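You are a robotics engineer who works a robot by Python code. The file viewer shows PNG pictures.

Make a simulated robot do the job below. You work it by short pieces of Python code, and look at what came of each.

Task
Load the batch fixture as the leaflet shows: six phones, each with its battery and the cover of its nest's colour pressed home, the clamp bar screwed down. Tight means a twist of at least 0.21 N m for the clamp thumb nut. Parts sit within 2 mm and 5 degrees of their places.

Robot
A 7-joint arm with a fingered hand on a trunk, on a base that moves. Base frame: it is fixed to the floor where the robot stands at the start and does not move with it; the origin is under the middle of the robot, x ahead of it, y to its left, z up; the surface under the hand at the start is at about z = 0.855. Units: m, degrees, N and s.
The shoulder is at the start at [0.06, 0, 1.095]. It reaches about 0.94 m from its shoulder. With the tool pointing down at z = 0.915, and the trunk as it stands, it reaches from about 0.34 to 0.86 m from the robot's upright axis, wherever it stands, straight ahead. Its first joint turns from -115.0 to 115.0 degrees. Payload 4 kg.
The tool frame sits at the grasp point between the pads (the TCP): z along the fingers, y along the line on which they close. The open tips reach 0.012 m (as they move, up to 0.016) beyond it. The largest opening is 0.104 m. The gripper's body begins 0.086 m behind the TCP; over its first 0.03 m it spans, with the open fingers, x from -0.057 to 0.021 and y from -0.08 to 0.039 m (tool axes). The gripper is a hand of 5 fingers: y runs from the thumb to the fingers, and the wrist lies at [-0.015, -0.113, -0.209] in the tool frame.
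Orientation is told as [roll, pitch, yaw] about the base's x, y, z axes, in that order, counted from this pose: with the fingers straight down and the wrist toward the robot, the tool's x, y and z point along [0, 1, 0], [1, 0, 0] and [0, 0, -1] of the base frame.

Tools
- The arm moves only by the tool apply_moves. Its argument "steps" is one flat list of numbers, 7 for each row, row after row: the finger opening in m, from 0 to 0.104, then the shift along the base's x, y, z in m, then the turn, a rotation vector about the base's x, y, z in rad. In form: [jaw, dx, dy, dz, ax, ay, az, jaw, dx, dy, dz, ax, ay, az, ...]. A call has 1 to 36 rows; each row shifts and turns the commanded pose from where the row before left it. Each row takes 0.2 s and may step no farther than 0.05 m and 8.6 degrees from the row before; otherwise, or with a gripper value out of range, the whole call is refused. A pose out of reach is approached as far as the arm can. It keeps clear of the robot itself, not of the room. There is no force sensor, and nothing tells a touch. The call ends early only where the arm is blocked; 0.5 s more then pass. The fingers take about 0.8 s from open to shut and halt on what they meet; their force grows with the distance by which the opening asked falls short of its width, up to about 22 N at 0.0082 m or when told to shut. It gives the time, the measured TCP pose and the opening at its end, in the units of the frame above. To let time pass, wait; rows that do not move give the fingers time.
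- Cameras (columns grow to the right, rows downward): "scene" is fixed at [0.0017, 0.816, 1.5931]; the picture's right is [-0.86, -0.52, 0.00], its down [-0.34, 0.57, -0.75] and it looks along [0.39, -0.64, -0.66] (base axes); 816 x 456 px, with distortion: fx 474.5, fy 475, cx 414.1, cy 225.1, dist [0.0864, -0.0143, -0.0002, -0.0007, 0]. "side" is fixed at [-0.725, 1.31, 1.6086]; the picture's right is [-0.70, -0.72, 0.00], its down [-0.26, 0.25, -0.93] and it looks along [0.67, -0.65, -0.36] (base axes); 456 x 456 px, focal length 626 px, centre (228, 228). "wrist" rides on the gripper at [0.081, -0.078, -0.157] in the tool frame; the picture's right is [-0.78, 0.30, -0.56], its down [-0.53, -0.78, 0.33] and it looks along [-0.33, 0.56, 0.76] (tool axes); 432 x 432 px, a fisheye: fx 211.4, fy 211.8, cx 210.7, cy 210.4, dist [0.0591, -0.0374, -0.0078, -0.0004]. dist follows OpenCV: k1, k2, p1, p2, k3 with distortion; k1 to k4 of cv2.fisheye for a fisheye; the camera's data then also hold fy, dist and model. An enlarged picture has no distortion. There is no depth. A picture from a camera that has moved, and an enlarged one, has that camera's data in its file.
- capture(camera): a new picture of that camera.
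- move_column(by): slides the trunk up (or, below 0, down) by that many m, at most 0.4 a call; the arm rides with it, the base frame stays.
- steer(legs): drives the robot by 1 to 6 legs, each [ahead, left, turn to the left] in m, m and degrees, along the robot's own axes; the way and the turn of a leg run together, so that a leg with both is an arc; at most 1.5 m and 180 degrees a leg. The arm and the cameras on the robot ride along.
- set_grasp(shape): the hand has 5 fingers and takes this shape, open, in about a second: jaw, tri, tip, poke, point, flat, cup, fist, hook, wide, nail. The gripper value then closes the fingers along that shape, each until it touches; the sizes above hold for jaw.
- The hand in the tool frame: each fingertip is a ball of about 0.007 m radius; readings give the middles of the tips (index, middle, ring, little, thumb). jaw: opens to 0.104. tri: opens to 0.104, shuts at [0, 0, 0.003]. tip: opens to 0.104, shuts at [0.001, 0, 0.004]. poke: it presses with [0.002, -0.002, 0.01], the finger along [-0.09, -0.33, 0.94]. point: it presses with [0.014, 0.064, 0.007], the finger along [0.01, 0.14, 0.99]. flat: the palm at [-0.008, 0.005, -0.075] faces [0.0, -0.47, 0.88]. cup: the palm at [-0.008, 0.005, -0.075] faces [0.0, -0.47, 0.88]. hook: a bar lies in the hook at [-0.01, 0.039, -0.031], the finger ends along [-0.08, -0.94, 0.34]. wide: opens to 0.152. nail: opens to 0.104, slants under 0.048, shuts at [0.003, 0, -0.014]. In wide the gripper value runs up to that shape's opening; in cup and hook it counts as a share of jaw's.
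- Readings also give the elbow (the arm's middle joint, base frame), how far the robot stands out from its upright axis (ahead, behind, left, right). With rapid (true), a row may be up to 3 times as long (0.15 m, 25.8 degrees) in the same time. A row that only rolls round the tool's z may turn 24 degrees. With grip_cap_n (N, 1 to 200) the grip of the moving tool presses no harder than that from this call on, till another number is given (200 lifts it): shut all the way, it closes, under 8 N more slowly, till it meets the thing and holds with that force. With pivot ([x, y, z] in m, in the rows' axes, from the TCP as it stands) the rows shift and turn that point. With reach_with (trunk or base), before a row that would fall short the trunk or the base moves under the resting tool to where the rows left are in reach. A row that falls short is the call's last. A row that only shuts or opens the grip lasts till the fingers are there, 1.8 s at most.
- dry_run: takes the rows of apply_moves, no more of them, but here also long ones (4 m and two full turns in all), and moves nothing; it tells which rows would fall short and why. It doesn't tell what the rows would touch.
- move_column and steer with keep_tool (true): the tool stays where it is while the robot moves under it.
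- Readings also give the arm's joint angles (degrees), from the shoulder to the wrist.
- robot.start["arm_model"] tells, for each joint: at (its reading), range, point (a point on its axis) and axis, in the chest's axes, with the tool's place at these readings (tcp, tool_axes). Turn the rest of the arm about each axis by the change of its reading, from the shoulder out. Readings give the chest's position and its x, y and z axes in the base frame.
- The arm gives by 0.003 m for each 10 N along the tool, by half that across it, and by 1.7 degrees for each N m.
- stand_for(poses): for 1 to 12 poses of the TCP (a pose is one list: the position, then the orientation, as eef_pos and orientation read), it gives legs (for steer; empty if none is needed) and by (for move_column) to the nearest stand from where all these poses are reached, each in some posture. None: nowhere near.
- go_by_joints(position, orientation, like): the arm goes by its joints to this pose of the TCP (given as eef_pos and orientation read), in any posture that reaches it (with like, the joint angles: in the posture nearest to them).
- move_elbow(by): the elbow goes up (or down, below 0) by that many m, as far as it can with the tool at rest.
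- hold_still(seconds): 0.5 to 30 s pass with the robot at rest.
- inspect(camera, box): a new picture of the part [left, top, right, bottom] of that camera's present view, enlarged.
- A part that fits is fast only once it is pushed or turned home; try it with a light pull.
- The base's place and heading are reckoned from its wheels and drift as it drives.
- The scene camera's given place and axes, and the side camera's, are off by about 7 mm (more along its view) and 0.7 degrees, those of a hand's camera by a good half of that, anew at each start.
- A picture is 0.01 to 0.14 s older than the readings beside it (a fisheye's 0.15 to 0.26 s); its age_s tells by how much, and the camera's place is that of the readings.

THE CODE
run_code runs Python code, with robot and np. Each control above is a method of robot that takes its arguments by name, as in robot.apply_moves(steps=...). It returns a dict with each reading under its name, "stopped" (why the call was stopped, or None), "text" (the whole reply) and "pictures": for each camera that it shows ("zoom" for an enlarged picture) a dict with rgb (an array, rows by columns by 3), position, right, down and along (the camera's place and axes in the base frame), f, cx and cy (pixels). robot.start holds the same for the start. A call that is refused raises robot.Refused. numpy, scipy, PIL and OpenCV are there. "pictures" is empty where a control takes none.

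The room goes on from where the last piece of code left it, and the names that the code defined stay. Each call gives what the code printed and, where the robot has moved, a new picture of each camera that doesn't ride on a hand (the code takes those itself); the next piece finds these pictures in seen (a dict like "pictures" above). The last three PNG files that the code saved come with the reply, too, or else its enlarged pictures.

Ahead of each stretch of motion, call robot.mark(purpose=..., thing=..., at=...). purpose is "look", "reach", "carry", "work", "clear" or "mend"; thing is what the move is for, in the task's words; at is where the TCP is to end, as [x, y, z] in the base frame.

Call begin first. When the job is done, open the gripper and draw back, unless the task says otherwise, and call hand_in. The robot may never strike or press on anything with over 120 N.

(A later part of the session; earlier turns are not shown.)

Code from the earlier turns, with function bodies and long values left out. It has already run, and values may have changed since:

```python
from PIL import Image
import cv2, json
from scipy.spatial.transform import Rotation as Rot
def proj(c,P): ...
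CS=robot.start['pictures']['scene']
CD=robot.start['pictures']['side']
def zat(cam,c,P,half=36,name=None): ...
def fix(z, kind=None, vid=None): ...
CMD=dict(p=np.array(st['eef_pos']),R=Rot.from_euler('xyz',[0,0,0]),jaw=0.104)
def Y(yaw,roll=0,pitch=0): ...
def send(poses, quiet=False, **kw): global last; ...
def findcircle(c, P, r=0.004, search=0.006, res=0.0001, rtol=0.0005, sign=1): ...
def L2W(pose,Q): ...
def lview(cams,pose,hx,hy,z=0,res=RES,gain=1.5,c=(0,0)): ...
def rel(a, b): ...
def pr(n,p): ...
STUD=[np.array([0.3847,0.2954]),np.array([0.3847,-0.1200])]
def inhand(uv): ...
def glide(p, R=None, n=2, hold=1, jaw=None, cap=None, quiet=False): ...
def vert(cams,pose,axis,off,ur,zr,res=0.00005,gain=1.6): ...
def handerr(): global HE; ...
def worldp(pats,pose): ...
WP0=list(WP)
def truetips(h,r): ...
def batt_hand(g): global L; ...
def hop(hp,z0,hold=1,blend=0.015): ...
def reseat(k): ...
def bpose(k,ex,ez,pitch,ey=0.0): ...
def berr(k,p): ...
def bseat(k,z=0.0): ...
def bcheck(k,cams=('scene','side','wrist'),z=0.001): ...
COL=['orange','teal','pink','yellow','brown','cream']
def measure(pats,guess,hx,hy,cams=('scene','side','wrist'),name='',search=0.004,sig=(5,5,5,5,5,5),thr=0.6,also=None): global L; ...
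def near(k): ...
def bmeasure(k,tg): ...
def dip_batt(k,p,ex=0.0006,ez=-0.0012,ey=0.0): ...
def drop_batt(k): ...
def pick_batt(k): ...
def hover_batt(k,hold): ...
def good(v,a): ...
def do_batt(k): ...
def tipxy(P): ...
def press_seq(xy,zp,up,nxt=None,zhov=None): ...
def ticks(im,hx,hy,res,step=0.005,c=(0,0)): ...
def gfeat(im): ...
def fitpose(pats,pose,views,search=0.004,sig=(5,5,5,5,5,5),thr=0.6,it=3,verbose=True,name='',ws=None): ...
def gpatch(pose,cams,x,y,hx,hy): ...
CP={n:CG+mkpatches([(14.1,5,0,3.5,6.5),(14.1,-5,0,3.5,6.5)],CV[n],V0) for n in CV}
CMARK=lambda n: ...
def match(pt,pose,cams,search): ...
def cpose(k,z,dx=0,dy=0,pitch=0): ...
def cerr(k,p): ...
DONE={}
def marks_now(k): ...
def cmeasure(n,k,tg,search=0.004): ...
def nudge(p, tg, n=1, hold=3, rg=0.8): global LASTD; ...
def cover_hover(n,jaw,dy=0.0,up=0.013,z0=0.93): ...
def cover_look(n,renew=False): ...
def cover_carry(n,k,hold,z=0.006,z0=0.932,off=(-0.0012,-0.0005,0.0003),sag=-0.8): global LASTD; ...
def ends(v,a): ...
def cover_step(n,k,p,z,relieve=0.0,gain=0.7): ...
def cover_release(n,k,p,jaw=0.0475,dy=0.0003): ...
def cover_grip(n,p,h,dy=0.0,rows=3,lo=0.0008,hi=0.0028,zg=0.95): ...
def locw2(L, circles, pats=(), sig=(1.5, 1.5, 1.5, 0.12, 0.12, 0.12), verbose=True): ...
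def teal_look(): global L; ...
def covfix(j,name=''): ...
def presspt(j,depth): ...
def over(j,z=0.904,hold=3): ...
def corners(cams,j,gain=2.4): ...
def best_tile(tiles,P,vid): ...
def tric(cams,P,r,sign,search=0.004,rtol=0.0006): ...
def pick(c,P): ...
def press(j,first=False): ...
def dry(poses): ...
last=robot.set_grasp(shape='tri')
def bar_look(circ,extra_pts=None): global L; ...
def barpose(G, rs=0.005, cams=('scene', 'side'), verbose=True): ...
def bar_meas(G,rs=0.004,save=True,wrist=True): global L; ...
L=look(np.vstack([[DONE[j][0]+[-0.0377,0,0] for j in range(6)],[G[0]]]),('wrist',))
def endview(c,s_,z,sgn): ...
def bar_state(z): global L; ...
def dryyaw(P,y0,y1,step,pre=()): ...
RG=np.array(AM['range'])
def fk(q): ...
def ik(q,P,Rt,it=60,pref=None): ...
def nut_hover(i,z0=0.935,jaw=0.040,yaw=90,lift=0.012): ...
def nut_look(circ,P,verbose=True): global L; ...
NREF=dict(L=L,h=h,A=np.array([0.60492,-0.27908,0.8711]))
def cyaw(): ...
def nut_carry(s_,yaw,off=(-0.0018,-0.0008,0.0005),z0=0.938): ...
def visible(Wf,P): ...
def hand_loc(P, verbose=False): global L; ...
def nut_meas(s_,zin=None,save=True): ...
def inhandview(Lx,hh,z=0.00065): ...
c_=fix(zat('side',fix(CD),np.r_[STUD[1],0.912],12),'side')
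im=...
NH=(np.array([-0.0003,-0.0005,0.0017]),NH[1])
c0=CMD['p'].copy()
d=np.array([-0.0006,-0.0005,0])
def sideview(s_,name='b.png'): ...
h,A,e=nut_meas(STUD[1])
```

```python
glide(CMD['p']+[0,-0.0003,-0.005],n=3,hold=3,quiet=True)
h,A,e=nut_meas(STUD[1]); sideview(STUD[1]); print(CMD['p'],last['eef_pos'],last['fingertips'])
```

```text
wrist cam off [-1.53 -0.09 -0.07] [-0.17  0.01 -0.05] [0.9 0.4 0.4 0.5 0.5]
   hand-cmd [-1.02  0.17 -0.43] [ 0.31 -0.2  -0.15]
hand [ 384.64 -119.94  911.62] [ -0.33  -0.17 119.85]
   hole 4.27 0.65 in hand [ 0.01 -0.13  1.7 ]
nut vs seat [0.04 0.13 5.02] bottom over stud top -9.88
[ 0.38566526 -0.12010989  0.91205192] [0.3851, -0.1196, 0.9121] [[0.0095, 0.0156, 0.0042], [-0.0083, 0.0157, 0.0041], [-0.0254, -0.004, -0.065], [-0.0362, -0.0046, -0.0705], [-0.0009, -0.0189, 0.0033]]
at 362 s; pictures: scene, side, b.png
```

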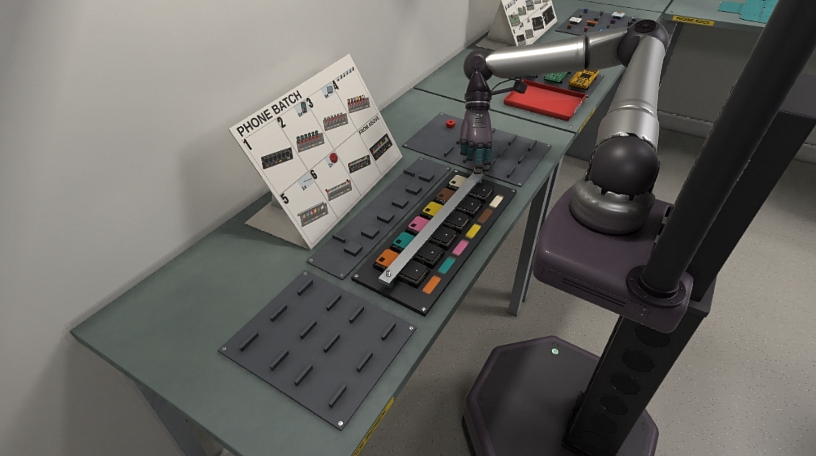

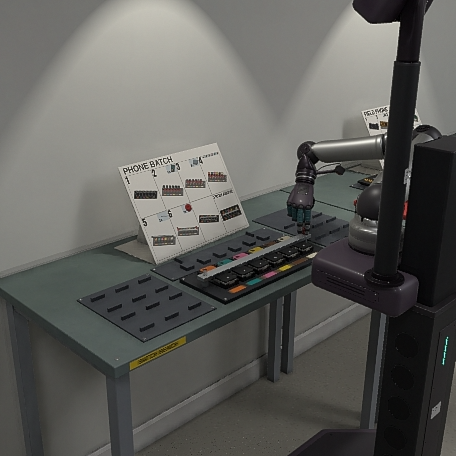

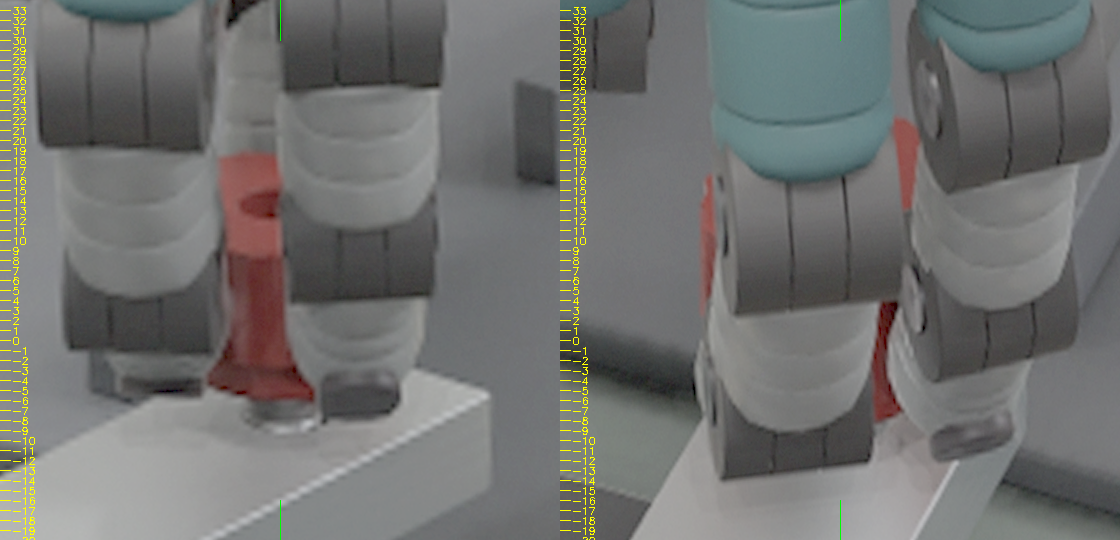

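```python
glide(CMD['p']+[0,0,-0.0042],n=3,hold=3,quiet=True)
h,A,e=nut_meas(STUD[1]); sideview(STUD[1]); print(CMD['p'],last['eef_pos'],last['fingertips'],last['joint angles'])
Image.fromarray(np.hstack([inhandview(NREF['L'],NREF['h']),inhandview(L,h)])).save('a.png')
```

```text
wrist cam off [-0.24  0.82  0.36] [-0.12 -0.07 -0.09] [1.  0.6 0.4 0.5 0.6]
   hand-cmd [-1.15  0.25  3.02] [ 0.32 -0.2  -0.09]
hand [ 384.52 -119.86  910.87] [ -0.33  -0.18 119.91]
   hole 4.3 0.65 in hand [ 0.17 -0.65  1.7 ]
nut vs seat [0.29 0.61 4.27] bottom over stud top -10.63
[ 0.38566526 -0.12010989  0.90785192] [0.3835, -0.1188, 0.9107] [[0.0083, 0.0152, 0.0049], [-0.0083, 0.0155, 0.0041], [-0.0254, -0.004, -0.065], [-0.0362, -0.0046, -0.0705], [-0.0001, -0.0185, 0.003]] [77.7, 74.0, 80.7, 100.6, -38.8, 86.3, -105.1]
at 363 s; pictures: scene, side, b.png, a.png
```

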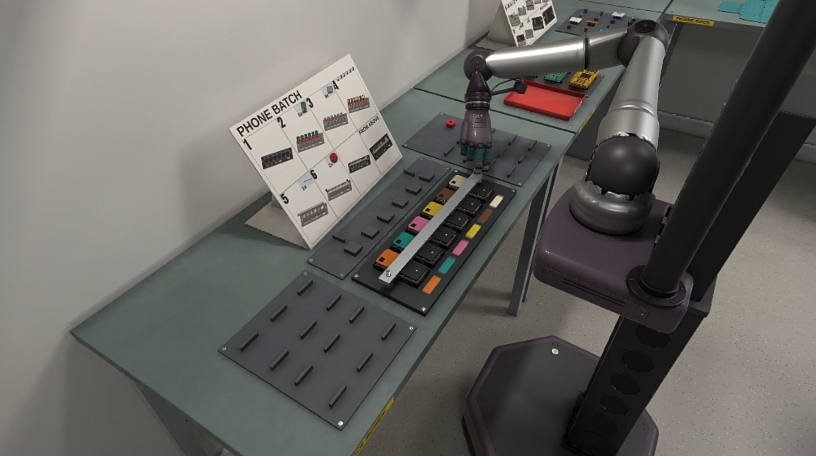

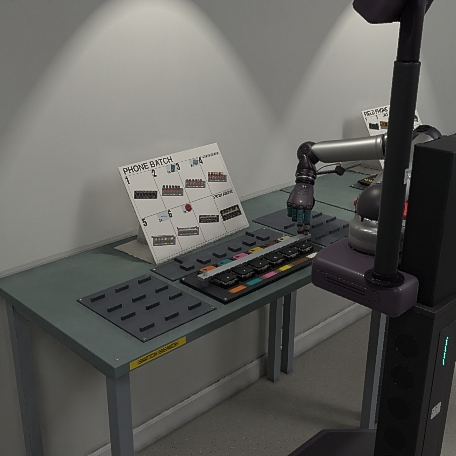

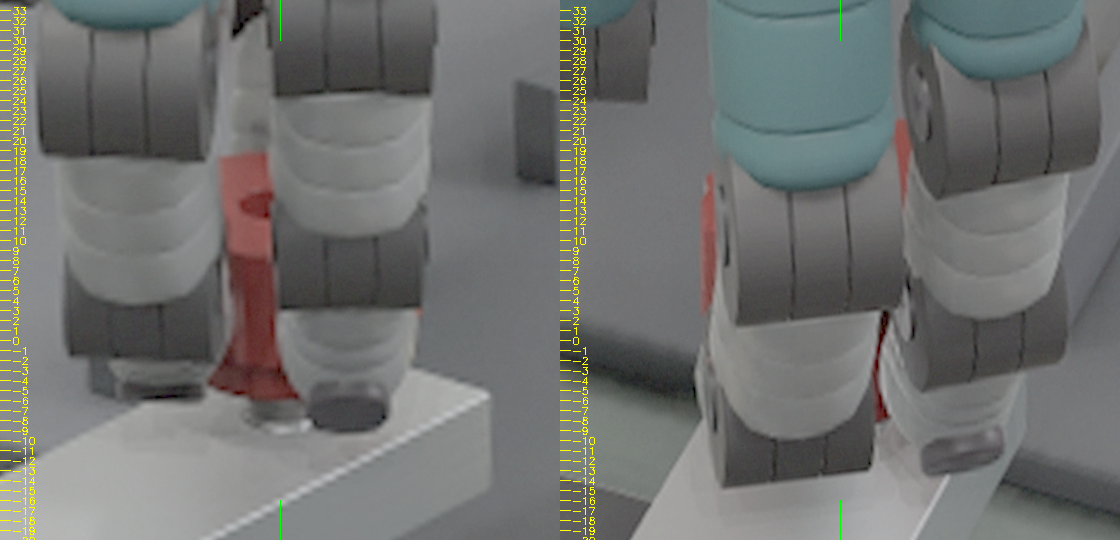

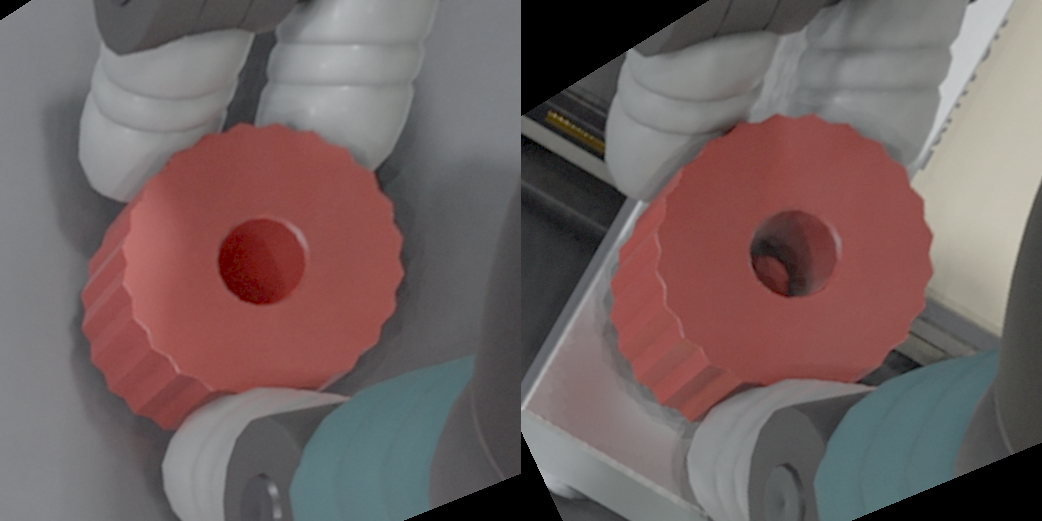

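```python
robot.mark(purpose="work",thing="screw the right thumb nut down",at=[STUD[1][0],STUD[1][1],0.907])
YAW=120.0
def turn(y1,dz=0.0,dxy=(0,0),w=8.4,acc=4.0,jaw=None,hold=3,pre=(),**kw):
    global YAW
    D_=abs(y1-YAW); n=2
    while True:
        sp=np.minimum(np.minimum(np.arange(1,n+1),np.arange(n,0,-1))*acc,w)
        if sp.sum()>=D_: break
        n+=1
    s=np.cumsum(sp)/sp.sum(); c0=CMD['p'].copy(); j=CMD['jaw'] if jaw is None else jaw
    ps=list(pre); c0=ps[-1][0] if ps else c0
    ps+=[(c0+np.r_[dxy,dz]*f,Y(YAW+(y1-YAW)*f),j) for f in s]
    if w>8.5: kw['rapid']=True
    r=send(ps+[ps[-1]]*hold,quiet=True,**kw); YAW=y1
    print('t',r['t'],'cmd',CMD['p'].round(4),'pos',r['eef_pos'],r['orientation'],'q',r['joint angles'],r['stopped']); print('   tips',r['fingertips'][:2],r['fingertips'][4],r['gripper_width']); return r
r=dry([(CMD['p'],Y(y)) for y in range(112,20,-8)])
if 'every row is in reach' in r['text']:
    turn(30,dz=-0.0003,pre=[(CMD['p']+[0,0,0.0017],CMD['R'],0.0)],grip_cap_n=200)
    NH=(np.array([0,-0.0002,0.0023]),NH[1])
    h,A,e=nut_meas(STUD[1]); sideview(STUD[1])
    Image.fromarray(np.hstack([inhandview(NREF['L'],NREF['h']),inhandview(L,h)])).save('a.png')
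```

```text
every row is in reach
fingertips at the last pose, as now bent (base frame): [[0.395, -0.105, 0.902], [0.402, -0.122, 0.904], [0.391, -0.144, 0.973], [0.395, -0.155, 0.979], [0.368, -0.127, 0.904]]
t 366.4 cmd [ 0.3857 -0.1201  0.9093] pos [0.3849, -0.12, 0.9098] [-0.6, -0.1, 30.3] q [98.6, 47.6, 72.2, 129.2, -32.3, 19.3, -41.3] None
   tips [[0.0083, 0.0142, 0.005], [-0.0083, 0.0155, 0.0041]] [-0.001, -0.019, 0.0029] 0.0162
  wrist cam off [-0.01 -1.64  0.87] [0.18 0.02 0.1 ] [1.  0.5 1.1 1.8 0.5]
   hand-cmd [-1.37  0.72  1.69] [-0.3  -0.39  0.3 ]
hand [ 384.3  -119.39  910.94] [-0.46 -0.18 30.3 ]
   hole 4.23 0.54 in hand [-0.05 -0.91  2.29]
nut vs seat [ 0.01 -0.19  4.94] bottom over stud top -9.96
at 366 s; pictures: scene, side, b.png, a.png
```

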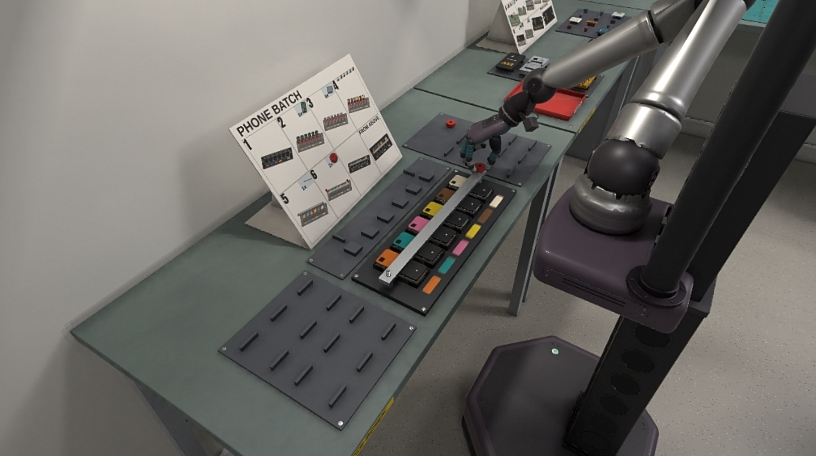

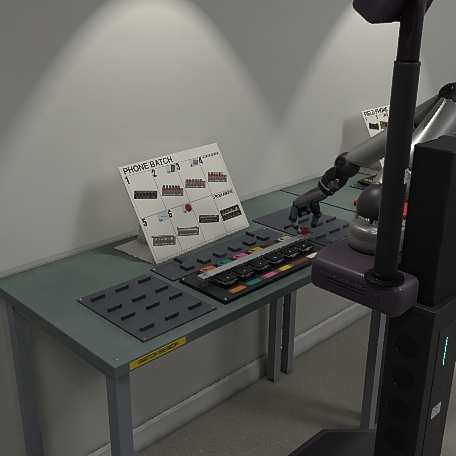

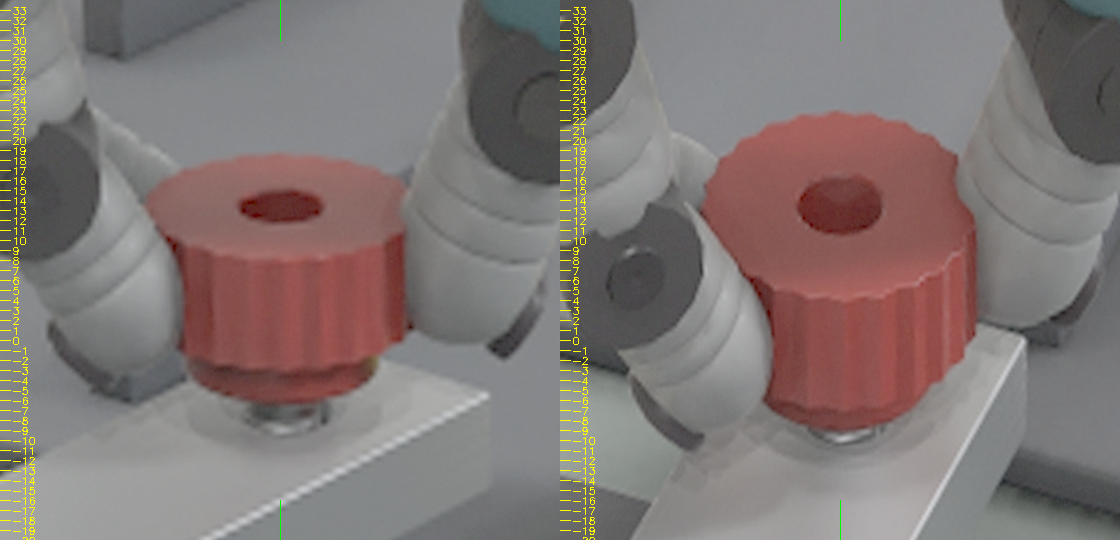

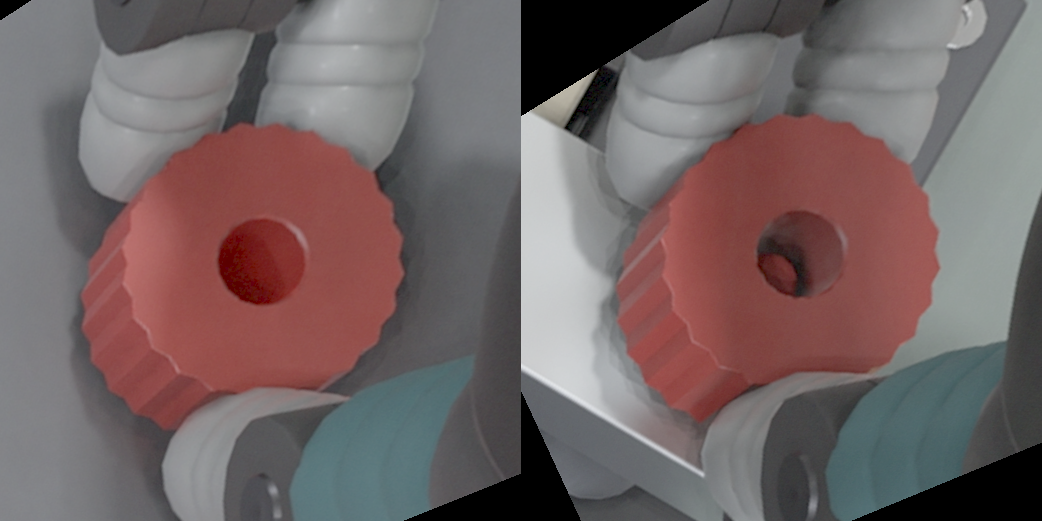

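```python
def nut_z(s_,z0,verbose=True):
    # height of the nut's top from its hole, the axis being the stud's
    out=[]; nut_z.c=[]
    for cam,C in (('side',CD),('scene',CS)):
        c_=fix(zat(cam,fix(C),np.r_[s_,0.908],12),cam); nut_z.c.append(c_); P=np.r_[s_,z0]
        q,rr,s=findcircle(c_,P,0.0042,0.004,sign=-1,rtol=0.0002); o=c_['position']; d=q-o
        t=(np.array(s_)-o[:2])@d[:2]/(d[:2]@d[:2]); Q=o+t*d; out.append((round((Q[2]-0.9083)*1e3,2),round(float(np.cross(np.r_[d[:2],0]/np.linalg.norm(d[:2]),np.r_[Q[:2]-s_,0])[2])*1e3,2),round(s,2)))
    if verbose: print('nut over seat (z, lateral, score): side',out[0],'scene',out[1])
    return out
nut_z(STUD[1],0.913)
def ikw(q,P,Rt,W,it=30):
    q=np.array(q,float)
    for _ in range(it):
        p,R,pts,axs=fk(q); e=np.r_[P-p,Rot.from_matrix(Rt.as_matrix()@R.T).as_rotvec()*0.2]
        J=np.vstack([np.cross(axs,p-pts).T,axs.T*0.2]); dq=W@J.T@np.linalg.solve(J@W@J.T+1e-7*np.eye(6),e); q+=np.degrees(dq*min(1,0.2/max(np.abs(dq).max(),1e-9)))
        if np.abs(e).max()<1e-5: break
    return q
def sweep(q,P,y0,y1,W=np.eye(7),every=30):
    st=-3 if y1<y0 else 3
    for y in np.arange(y0,y1+st/2,st):
        q1=ikw(q,P,Y(y),W); rate=np.abs(q1-q).max()/3; q=q1
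        if (y-y0)%every==0: print(y,q.round(0),'rate',round(rate,1),'elbow',fk(q)[2][3].round(2),'LIMIT' if ((q<RG[:,0])|(q>RG[:,1])).any() else '')
    return q
P=np.r_[STUD[1],0.91]; q120=np.array([77.7,74.0,80.7,100.6,-38.8,86.3,-105.1])
sweep(q120,P,120,-150); print(); sweep(q120,P,120,270); print(last['text'])
```

```text
nut over seat (z, lateral, score): side (np.float64(5.01), -0.11, np.float64(0.52)) scene (np.float64(5.14), 0.03, np.float64(0.57))
120.0 [  78.   74.   80.  100.  -39.   86. -105.] rate 0.2 elbow [ 0.13 -0.33  1.19] 
90.0 [ 87.  71.  80. 108. -36.  68. -86.] rate 0.7 elbow [ 0.08 -0.33  1.21] 
60.0 [ 96.  64.  78. 118. -35.  46. -65.] rate 0.8 elbow [ 0.03 -0.31  1.25] 
30.0 [ 98.  48.  72. 129. -33.  20. -40.] rate 0.9 elbow [ 0.02 -0.26  1.33] 
0.0 [ 81.  25.  53. 138. -19.  -5. -17.] rate 1.2 elbow [ 0.08 -0.14  1.41] 
-30.0 [ 27.  14.   8. 141.  35. -14. -27.] rate 2.5 elbow [ 0.13 -0.04  1.44] 
-60.0 [  5.  16.  -1. 137.  95. -29. -48.] rate 1.3 elbow [ 0.16 -0.01  1.43] 
-90.0 [  3.  22.   2. 127. 123. -47. -45.] rate 0.7 elbow [ 0.19 -0.01  1.42] 
-120.0 [  4.  28.   2. 116. 142. -61. -35.] rate 0.6 elbow [ 0.23 -0.01  1.4 ] 
-150.0 [  6.  34.  -1. 106. 158. -72. -24.] rate 0.5 elbow [ 0.25 -0.02  1.39] 

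120.0 [  78.   74.   80.  100.  -39.   86. -105.] rate 0.2 elbow [ 0.13 -0.33  1.19] 
150.0 [  69.   75.   80.   98.  -46.  100. -124.] rate 0.6 elbow [ 0.18 -0.31  1.19] 
180.0 [  63.   75.   81.  100.  -55.  109. -144.] rate 0.7 elbow [ 0.22 -0.3   1.19] 
210.0 [  60.   74.   82.  106.  -67.  114. -164.] rate 0.7 elbow [ 0.23 -0.29  1.19] 
240.0 [  60.   73.   83.  116.  -81.  114. -187.] rate 0.8 elbow [ 0.23 -0.29  1.2 ] LIMIT
270.0 [  65.   71.   85.  127.  -96.  107. -210.] rate 0.8 elbow [ 0.2  -0.3   1.21] LIMIT
t: 366.4
eef_pos: [0.3849, -0.12, 0.9098]
orientation: [-0.6, -0.1, 30.3]
gripper_width: 0.0162
shape: tri
fingertips: [[0.0083, 0.0142, 0.005], [-0.0083, 0.0155, 0.0041], [-0.0254, -0.004, -0.065], [-0.0362, -0.0046, -0.0705], [-0.001, -0.019, 0.0029]]
joint angles: [98.6, 47.6, 72.2, 129.2, -32.3, 19.3, -41.3]
elbow: [0.0195, -0.2529, 1.3309]
joints allow a turn about the tool's z of: [50.0, -190.0]
trunk travel left (down, up): [-0.675, 0.315]
robot x, y, heading: [-0.0018, -0.0027, -0.0]
stands out: [0.44, 0.276, 0.276, 0.335]
chest position: [0.0008, -0.0005, 1.0966]
chest axes: [[1.0, -0.0001, -0.0005], [0.0001, 1.0, 0.0007], [0.0005, -0.0007, 1.0]]
at 366 s; pictures: 2545_zoom.png, 2546_zoom.png
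```

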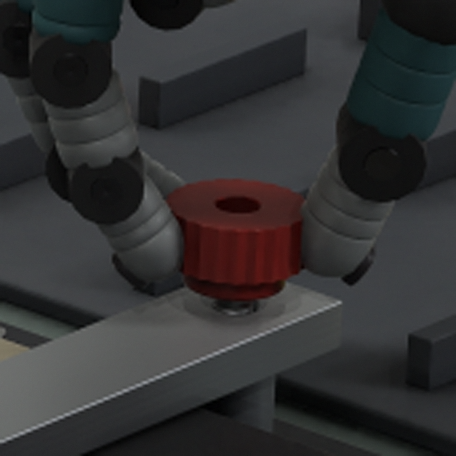

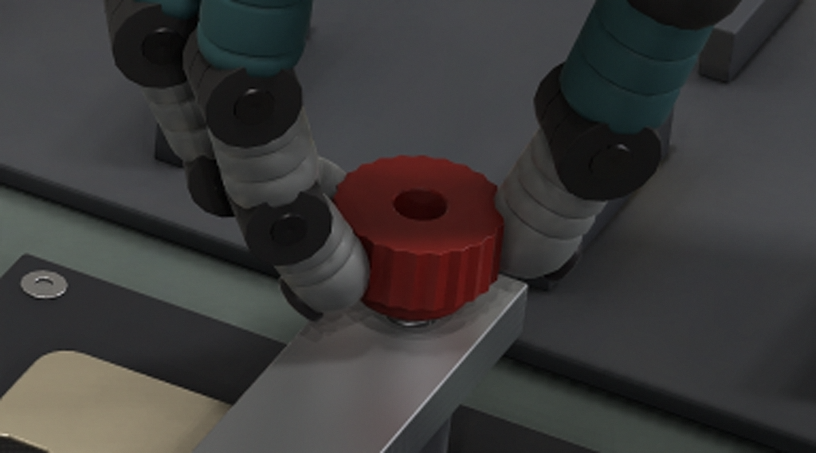

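```python
r=dry([(CMD['p'],Y(y)) for y in range(22,-142,-8)])
if 'every row is in reach' in r['text']:
    turn(-140,dz=-0.0005)
    h,A,e=nut_meas(STUD[1]); sideview(STUD[1]); nut_z(STUD[1],0.9125)
    Image.fromarray(np.hstack([inhandview(NREF['L'],NREF['h']),inhandview(L,h)])).save('a.png')
```

```text
every row is in reach
fingertips at the last pose, as now bent (base frame): [[0.381, -0.136, 0.905], [0.368, -0.123, 0.905], [0.371, -0.099, 0.974], [0.364, -0.089, 0.98], [0.398, -0.106, 0.906]]
t 371.5 cmd [ 0.3857 -0.1201  0.9088] pos [0.3857, -0.1197, 0.9113] [-0.3, -0.2, -139.7] q [5.4, 31.7, 0.6, 109.5, 152.5, -69.5, -28.3] None
   tips [[0.0089, 0.0157, 0.0033], [-0.0089, 0.0149, 0.004]] [0.0006, -0.0179, 0.0027] 0.0167
  wrist cam off [-0.22 -1.81  0.13] [ 0.25  0.02 -0.04] [0.4 0.  0.6 0.7]
   hand-cmd [-0.02  0.75  0.93] [0.38 0.5  0.34]
hand [ 385.64 -119.36  909.68] [  -0.61   -0.14 -139.66]
   hole 4.29 0.62 in hand [1.01 0.24 2.3 ]
nut vs seat [ 0.35 -0.22  3.68] bottom over stud top -11.22
nut over seat (z, lateral, score): side (np.float64(4.46), -0.11, np.float64(0.55)) scene (np.float64(4.53), 0.04, np.float64(0.59))
at 372 s; pictures: scene, side, b.png, a.png
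```

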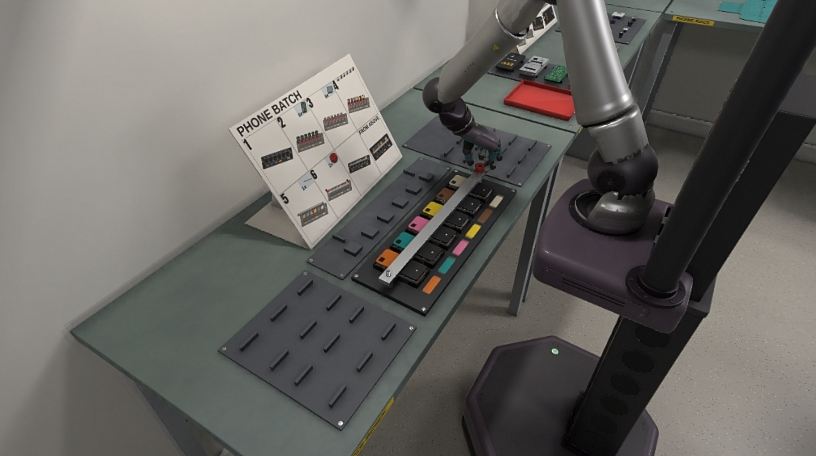

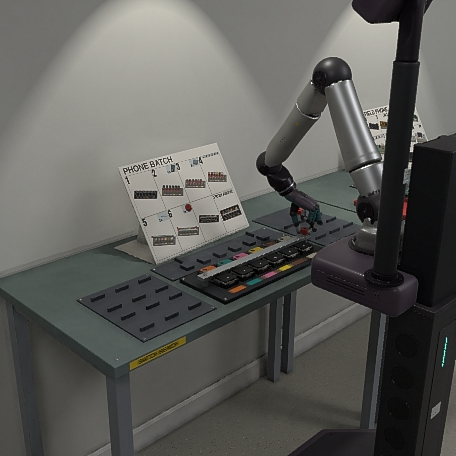

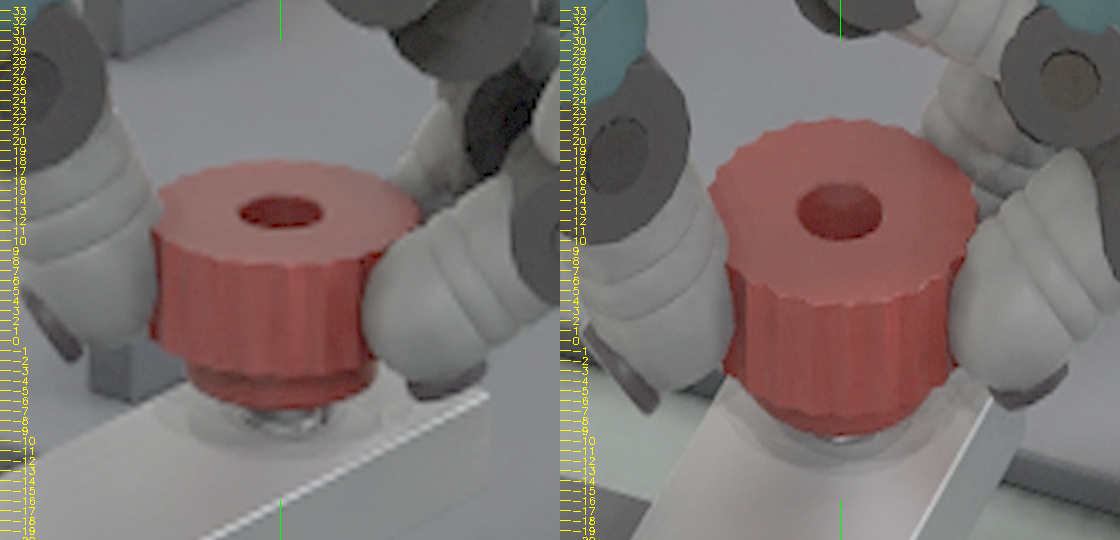

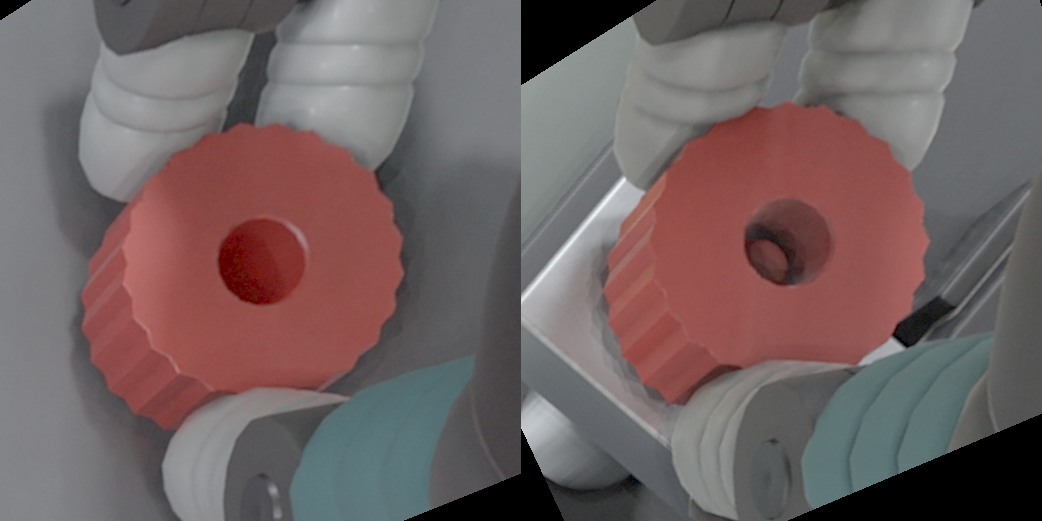

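```python
def wind(y1,zc,xy,w=15.0,acc=5.0,jaw=0.050,jend=0.038,lift=0.004,hold=2):
    # open, turn back anticlockwise a little above the grip height, settle at (xy, zc)
    global YAW
    c0=CMD['p'].copy(); send([(c0,CMD['R'],jaw)],quiet=True)
    D_=abs(y1-YAW); n=2
    while True:
        sp=np.minimum(np.minimum(np.arange(1,n+1),np.arange(n,0,-1))*acc,w)
        if sp.sum()>=D_: break
        n+=1
    s=np.cumsum(sp)/sp.sum(); c1=np.r_[xy,zc]; ps=[]
    for i,f in enumerate(s):
        up=lift*min(1,(i+1)/3,(n-1-i)/3)
        ps.append((c0+(c1-c0)*min(1,(i+1)/3)+[0,0,up],Y(YAW+(y1-YAW)*f),jaw if i<n-2 else jend))
    r=send(ps+[ps[-1]]*hold,quiet=True,rapid=True); YAW=y1
    print('t',r['t'],'cmd',CMD['p'].round(4),'pos',r['eef_pos'],r['orientation'],'q',r['joint angles'],r['stopped']); return r
r=dry([(CMD['p']+[0,0,0.004],Y(y)) for y in np.linspace(-130,190,33)])
if 'every row is in reach' in r['text']:
    wind(190,0.9118,(0.3857,-0.1201),hold=3)
    h=hand_loc(CMD['p']); print('hand vs nut top',((h[0]-np.r_[STUD[1],0.9128])*1e3).round(2)); sideview(STUD[1]); nut_z(STUD[1],0.9125)
```

```text
every row is in reach
fingertips at the last pose, as now bent (base frame): [[0.371, -0.13, 0.909], [0.368, -0.112, 0.909], [0.385, -0.095, 0.978], [0.383, -0.083, 0.984], [0.403, -0.117, 0.91]]
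t 380.1 cmd [ 0.3857 -0.1201  0.9118] pos [0.3842, -0.1209, 0.9124] [-0.2, -0.1, -170.0] q [60.0, 67.2, 75.2, 101.7, -53.9, 105.7, -155.2] None
  wrist cam off [-0.46 -1.04  1.35] [-0.04  0.12 -0.03] [0.2 0.2 0.1 0.1]
   hand-cmd [-0.33 -0.73  0.98] [0.31 0.26 0.16]
hand [ 385.37 -120.83  912.78] [  -0.35   -0.2  -169.84]
hand vs nut top [ 0.67 -0.83 -0.02]
nut over seat (z, lateral, score): side (np.float64(4.43), -0.15, np.float64(0.58)) scene (np.float64(4.55), 0.01, np.float64(0.65))
at 380 s; pictures: scene, side, b.png
```

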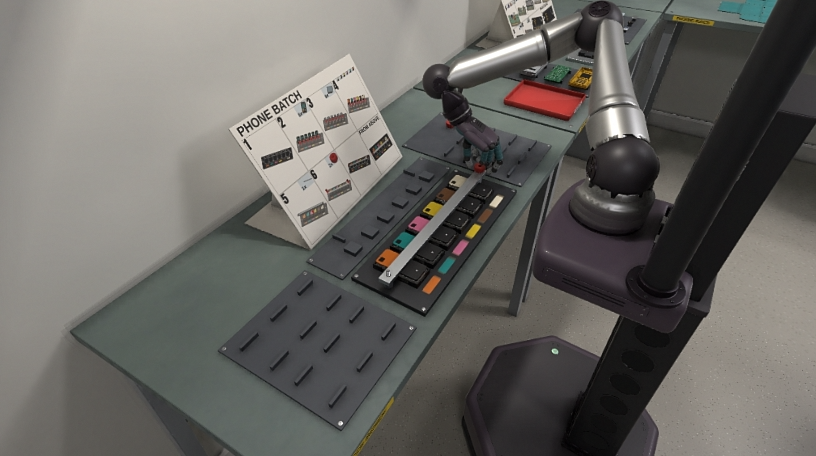

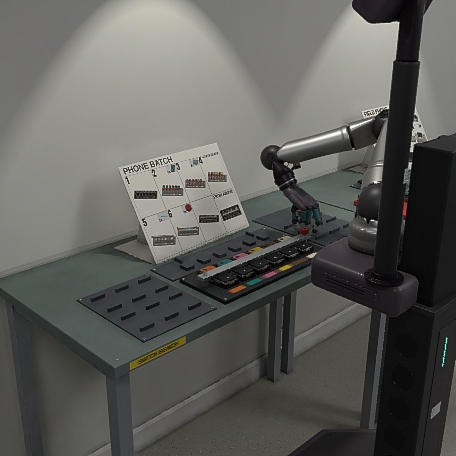

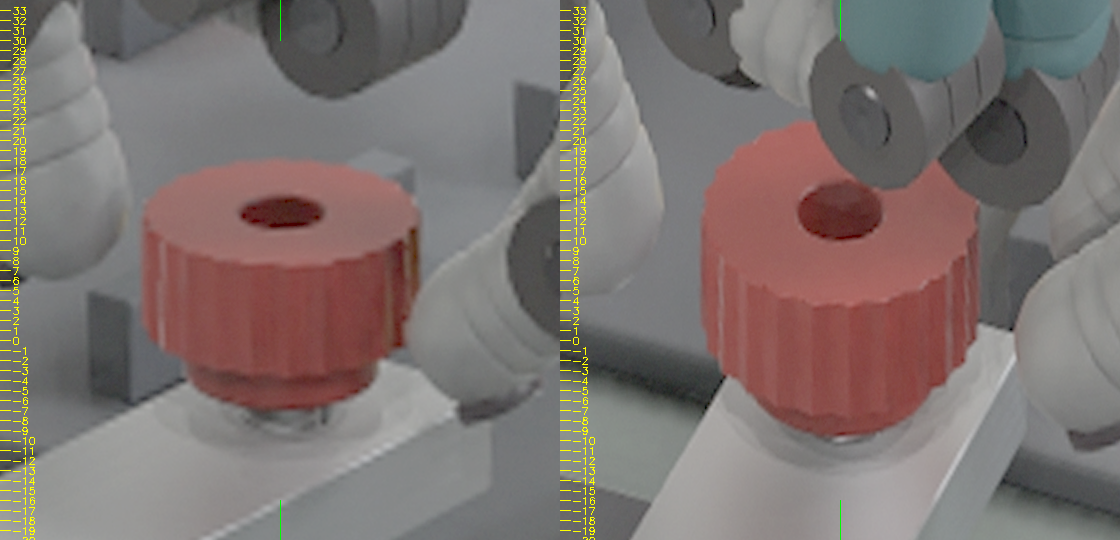

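```python
def stroke(y1,dz0=-0.0008,dxy=(0,0),w=10.8,hold=2):
    c=CMD['p']+np.r_[dxy,dz0]
    send([(c,CMD['R'],CMD['jaw']),(c,CMD['R'],0.0)] if np.abs(c-CMD['p']).max()>1e-6 else [(c,CMD['R'],0.0)],quiet=True,grip_cap_n=200)
    return turn(y1,dz=-0.00125*abs(y1-YAW)/360,w=w,acc=4.0,hold=hold)
stroke(-140,dxy=(-0.0002,0.0003))
h=hand_loc(CMD['p']); sideview(STUD[1]); nut_z(STUD[1],0.9115)
```

```text
t 389.4 cmd [ 0.3855 -0.1198  0.9099] pos [0.3849, -0.1189, 0.9117] [-0.4, -0.4, -139.8] q [24.3, 33.8, 23.9, 109.4, 142.5, -75.4, -19.3] None
   tips [[0.0082, 0.0155, 0.0037], [-0.0092, 0.017, 0.0032]] [0.0, -0.0168, 0.0026] 0.0161
  wrist cam off [-0.93 -0.49 -0.22] [0.22 0.01 0.34] [0.4 0.3 0.4 0.5]
   hand-cmd [0.28 0.88 0.22] [0.45 0.72 0.56]
hand [ 385.78 -118.92  910.07] [  -0.81   -0.26 -139.44]
nut over seat (z, lateral, score): side (np.float64(3.31), -0.08, np.float64(0.53)) scene (np.float64(3.38), 0.01, np.float64(0.59))
at 389 s; pictures: scene, side, b.png
```

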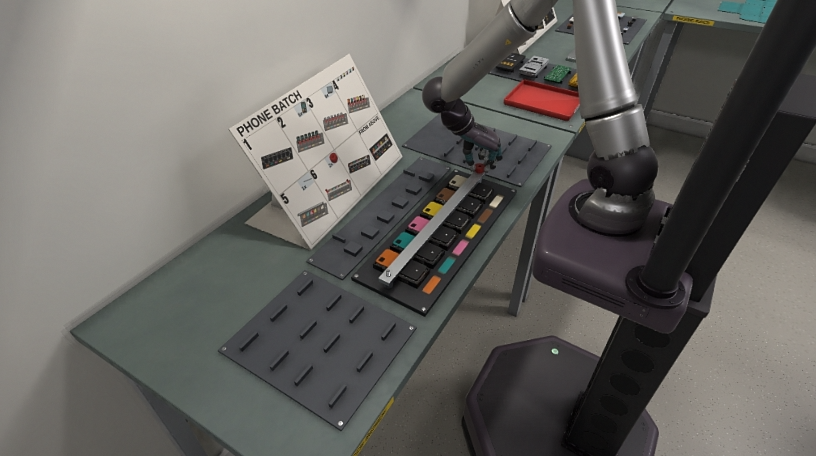

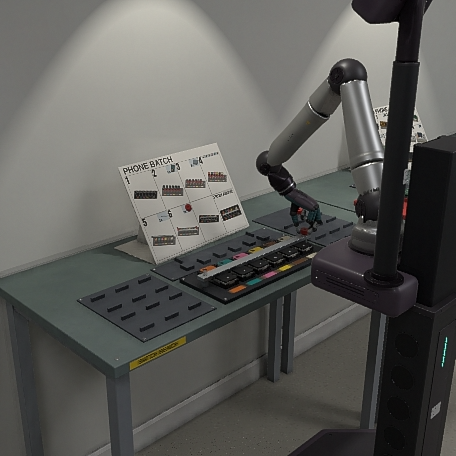

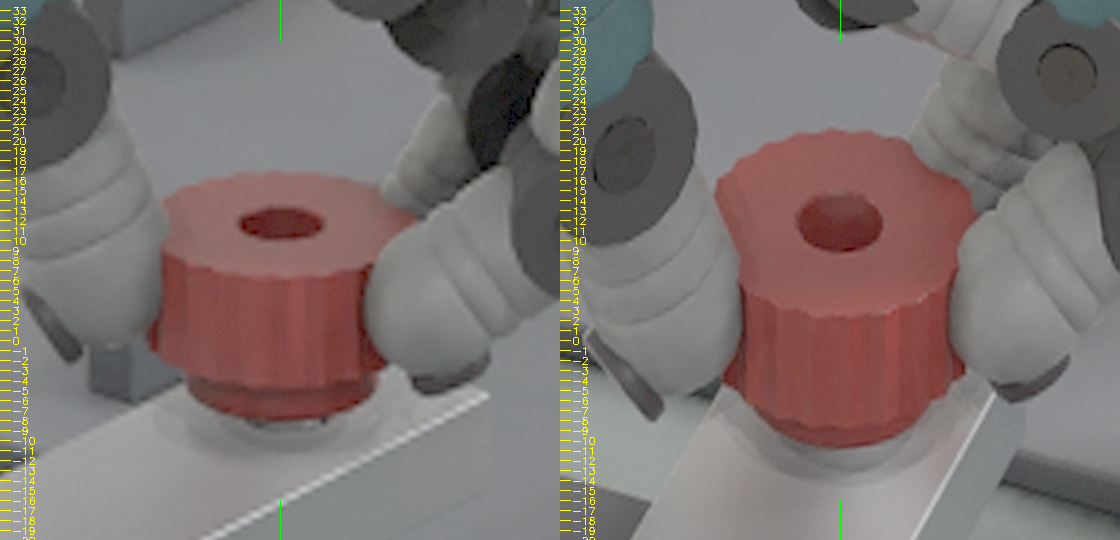

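```python
def cycle(s_,zn,ya,yb,xy=(0.3855,-0.1198)):
    # zn: nut top now
    r=dry([(CMD['p']+[0,0,0.004],Y(y)) for y in np.linspace(YAW+10,ya,33)])
    if 'every row is in reach' not in r['text']: return None
    r=wind(ya,zn-0.0018,xy)
    if r['stopped']: return None
    r=dry([(CMD['p'],Y(y)) for y in np.linspace(YAW-10,yb,33)])
    if 'every row is in reach' not in r['text']: return None
    stroke(yb,dz0=0.0)
    sideview(s_); return nut_z(s_,zn-0.00125*abs(ya-yb)/360)
o=cycle(STUD[1],0.9083+0.00335,190,-140)
```

```text
every row is in reach
fingertips at the last pose, as now bent (base frame): [[0.37, -0.13, 0.911], [0.367, -0.113, 0.911], [0.384, -0.094, 0.98], [0.383, -0.082, 0.987], [0.401, -0.116, 0.912]]
t 396.6 cmd [ 0.3855 -0.1198  0.9098] pos [0.3841, -0.1216, 0.9113] [-0.4, -0.1, -169.7] q [60.2, 67.6, 75.5, 101.9, -54.2, 105.7, -155.0] None
every row is in reach
fingertips at the last pose, as now bent (base frame): [[0.37, -0.142, 0.907], [0.359, -0.129, 0.907], [0.374, -0.096, 0.966], [0.368, -0.087, 0.974], [0.405, -0.103, 0.908]]
t 405.8 cmd [ 0.3855 -0.1198  0.9087] pos [0.3851, -0.1196, 0.909] [-0.1, -0.3, -139.6] q [22.9, 33.6, 22.2, 109.7, 143.0, -74.5, -19.8] None
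   tips [[0.0085, 0.0157, 0.0035], [-0.0097, 0.0144, 0.0034]] [0.0016, -0.0177, 0.0021] 0.0197
nut over seat (z, lateral, score): side (np.float64(2.13), -0.05, np.float64(0.53)) scene (np.float64(2.24), 0.02, np.float64(0.57))
at 406 s; pictures: scene, side, b.png
```

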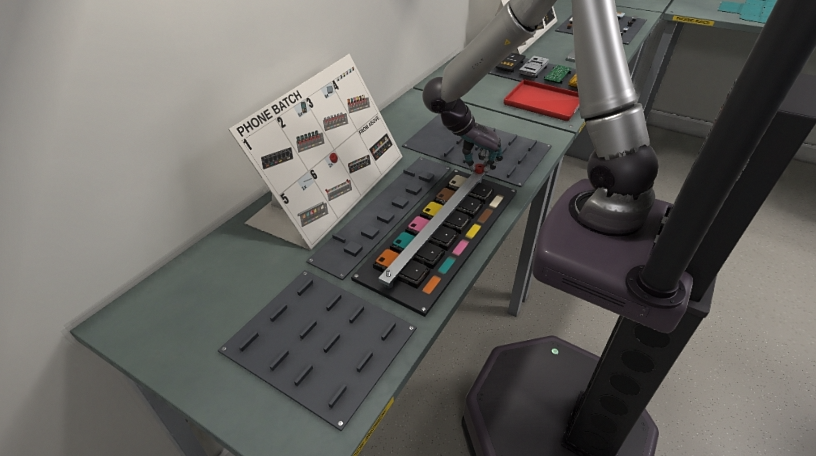

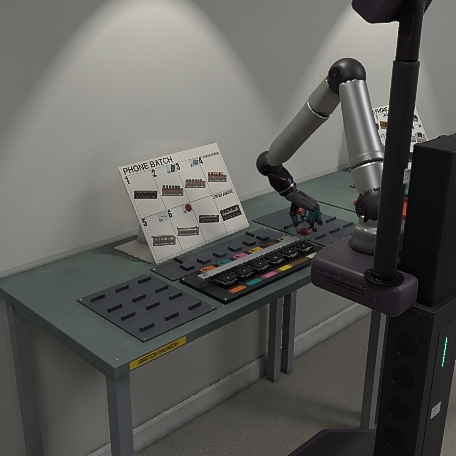

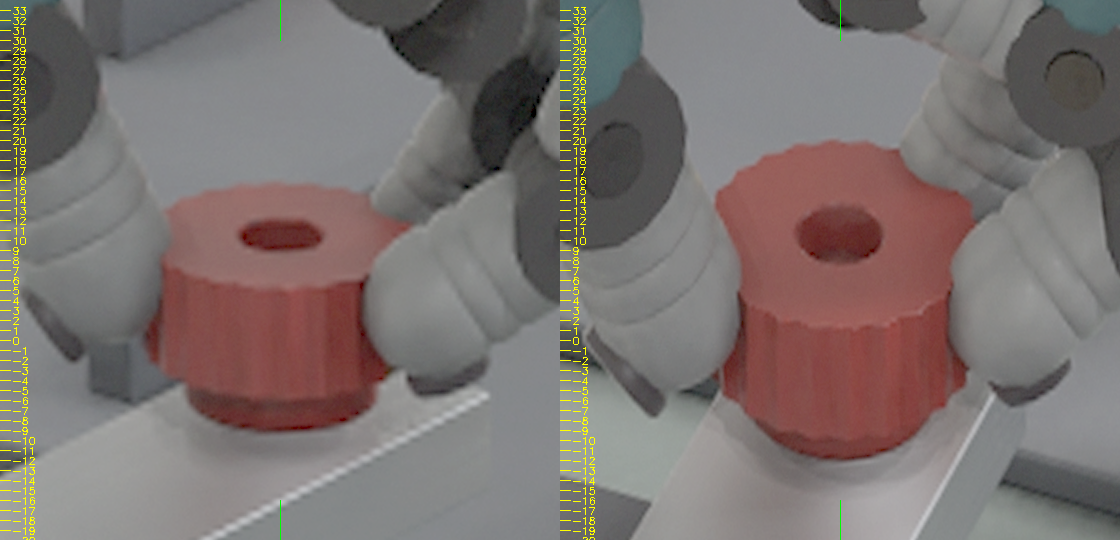

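```python
o=cycle(STUD[1],0.9083+0.00218-0.0006,190,-140)
```

```text
every row is in reach
fingertips at the last pose, as now bent (base frame): [[0.37, -0.131, 0.911], [0.368, -0.112, 0.912], [0.384, -0.094, 0.981], [0.384, -0.082, 0.987], [0.403, -0.117, 0.913]]
t 413.2 cmd [ 0.3855 -0.1198  0.9081] pos [0.3855, -0.119, 0.9111] [-0.5, -0.2, -169.8] q [59.8, 67.6, 75.3, 101.4, -53.9, 105.9, -155.2] None
every row is in reach
fingertips at the last pose, as now bent (base frame): [[0.371, -0.143, 0.907], [0.359, -0.129, 0.907], [0.374, -0.096, 0.966], [0.368, -0.087, 0.972], [0.405, -0.102, 0.908]]
t 422.2 cmd [ 0.3855 -0.1198  0.9069] pos [0.3838, -0.1192, 0.9091] [-0.4, -0.3, -139.9] q [22.2, 33.5, 21.1, 109.5, 143.8, -74.4, -20.3] None
   tips [[0.0094, 0.0156, 0.0037], [-0.0082, 0.0162, 0.0034]] [0.0012, -0.0176, 0.0028] 0.0171
nut over seat (z, lateral, score): side (np.float64(1.07), -0.07, np.float64(0.52)) scene (np.float64(1.1), 0.01, np.float64(0.37))
at 422 s; pictures: scene, side, b.png
```

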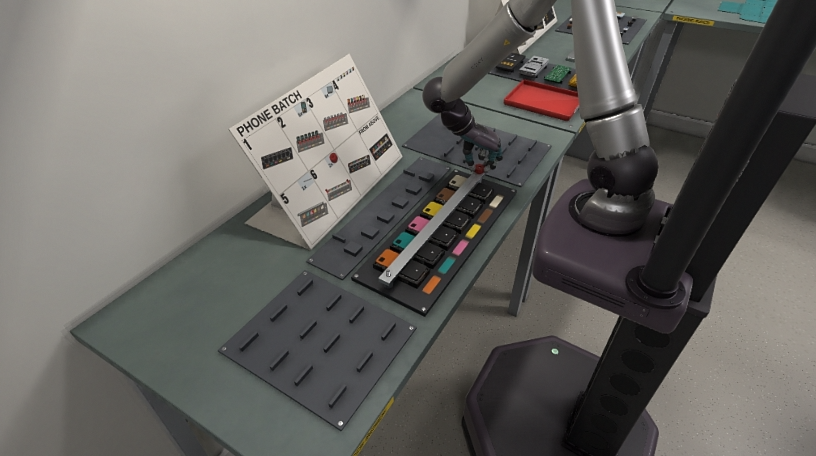

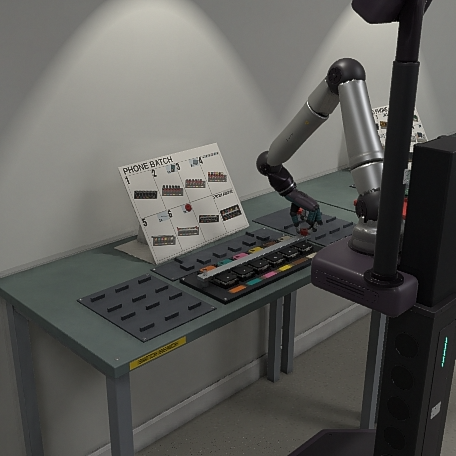

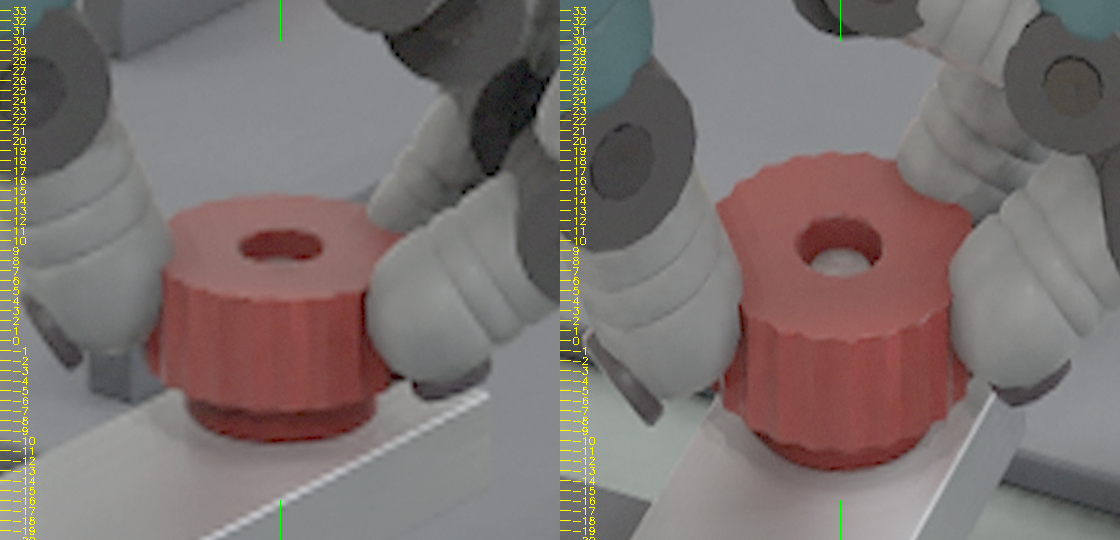

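```python
def knurl(c,s_,z):
    # phase (deg, mod 15) of the knurl from the outline of the top face
    th=np.radians(np.arange(0,360,0.5)); rs=np.arange(0.0125,0.0152,0.00005)
    P=np.stack([s_[0]+rs[None]*np.cos(th)[:,None],s_[1]+rs[None]*np.sin(th)[:,None],np.full((len(th),len(rs)),z)],-1)
    uv=proj(c,P).astype(np.float32); im=cv2.remap(c['rgb'],uv[...,0],uv[...,1],cv2.INTER_CUBIC).astype(float)
    red=im[...,0]-0.5*(im[...,1]+im[...,2]); top=red[:,:5].mean(1); out=red[:,-5:].mean(1)
    ok=(top>0.55*np.percentile(top,85))&(np.abs(top-out)>0.2*top)
    r=((red-out[:,None])/np.where(ok,top-out,1)[:,None]).clip(0,1).sum(1)*0.05
    from scipy.ndimage import gaussian_filter1d as gf, binary_erosion as be
    ok=be(np.r_[ok,ok,ok],iterations=8)[len(ok):2*len(ok)]; w=ok.astype(float)
    base=gf(r*w,15,mode='wrap')/np.maximum(gf(w,15,mode='wrap'),1e-6); zc=((r-base)*w*np.exp(24j*th)).sum()/max(w.sum(),1)
    return round(float(np.degrees(np.angle(zc))/24%15),2),round(float(abs(zc)*2),3),int(w.sum()/2)
def nut_state(s_,zg):
    o=nut_z(s_,zg); z=0.9083+1e-3*(o[0][0]+o[1][0])/2
    print('   knurl: side',knurl(nut_z.c[0],s_,z),'scene',knurl(nut_z.c[1],s_,z)); return z
zn=nut_state(STUD[1],0.9094)
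wind(190,zn-0.0034,(0.3855,-0.1198))
zn=nut_state(STUD[1],zn)
stroke(12,dz0=0.0,hold=3)
zn=nut_state(STUD[1],zn-0.0006); h=hand_loc(CMD['p']); sideview(STUD[1])
```

```text
nut over seat (z, lateral, score): side (np.float64(1.06), -0.08, np.float64(0.51)) scene (np.float64(1.12), 0.02, np.float64(0.37))
   knurl: side (10.92, 0.127, 112) scene (10.79, 0.216, 122)
t 429.4 cmd [ 0.3855 -0.1198  0.906 ] pos [0.384, -0.1205, 0.911] [-0.5, -0.1, -169.7] q [60.1, 68.5, 75.9, 101.6, -54.7, 106.3, -154.6] None
nut over seat (z, lateral, score): side (np.float64(1.03), -0.09, np.float64(0.56)) scene (np.float64(1.1), 0.01, np.float64(0.45))
   knurl: side (9.65, 0.096, 243) scene (10.18, 0.133, 191)
t 436.0 cmd [ 0.3855 -0.1198  0.9054] pos [0.3842, -0.1206, 0.91] [-0.4, -0.3, 11.7] q [90.9, 32.7, 61.9, 135.2, -8.3, 2.3, -43.6] None
   tips [[0.0087, 0.0152, 0.0025], [-0.0097, 0.0163, 0.0031]] [-0.0003, -0.0182, 0.0015] 0.0191
nut over seat (z, lateral, score): side (np.float64(0.31), -0.22, np.float64(0.38)) scene (np.float64(0.86), -0.19, np.float64(0.37))
   knurl: side (0.39, 0.089, 141) scene (0.04, 0.194, 214)
  wrist cam off [ 0.18 -0.1  -1.07] [0.08 0.06 0.26] [0.7 0.5 1.1 1.8 0.7]
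   hand-cmd [-1.22 -0.12  3.92] [-0.48 -0.27 -0.14]
hand [ 384.28 -119.92  909.29] [-0.53 -0.16 11.86]
at 436 s; pictures: scene, side, b.png
```

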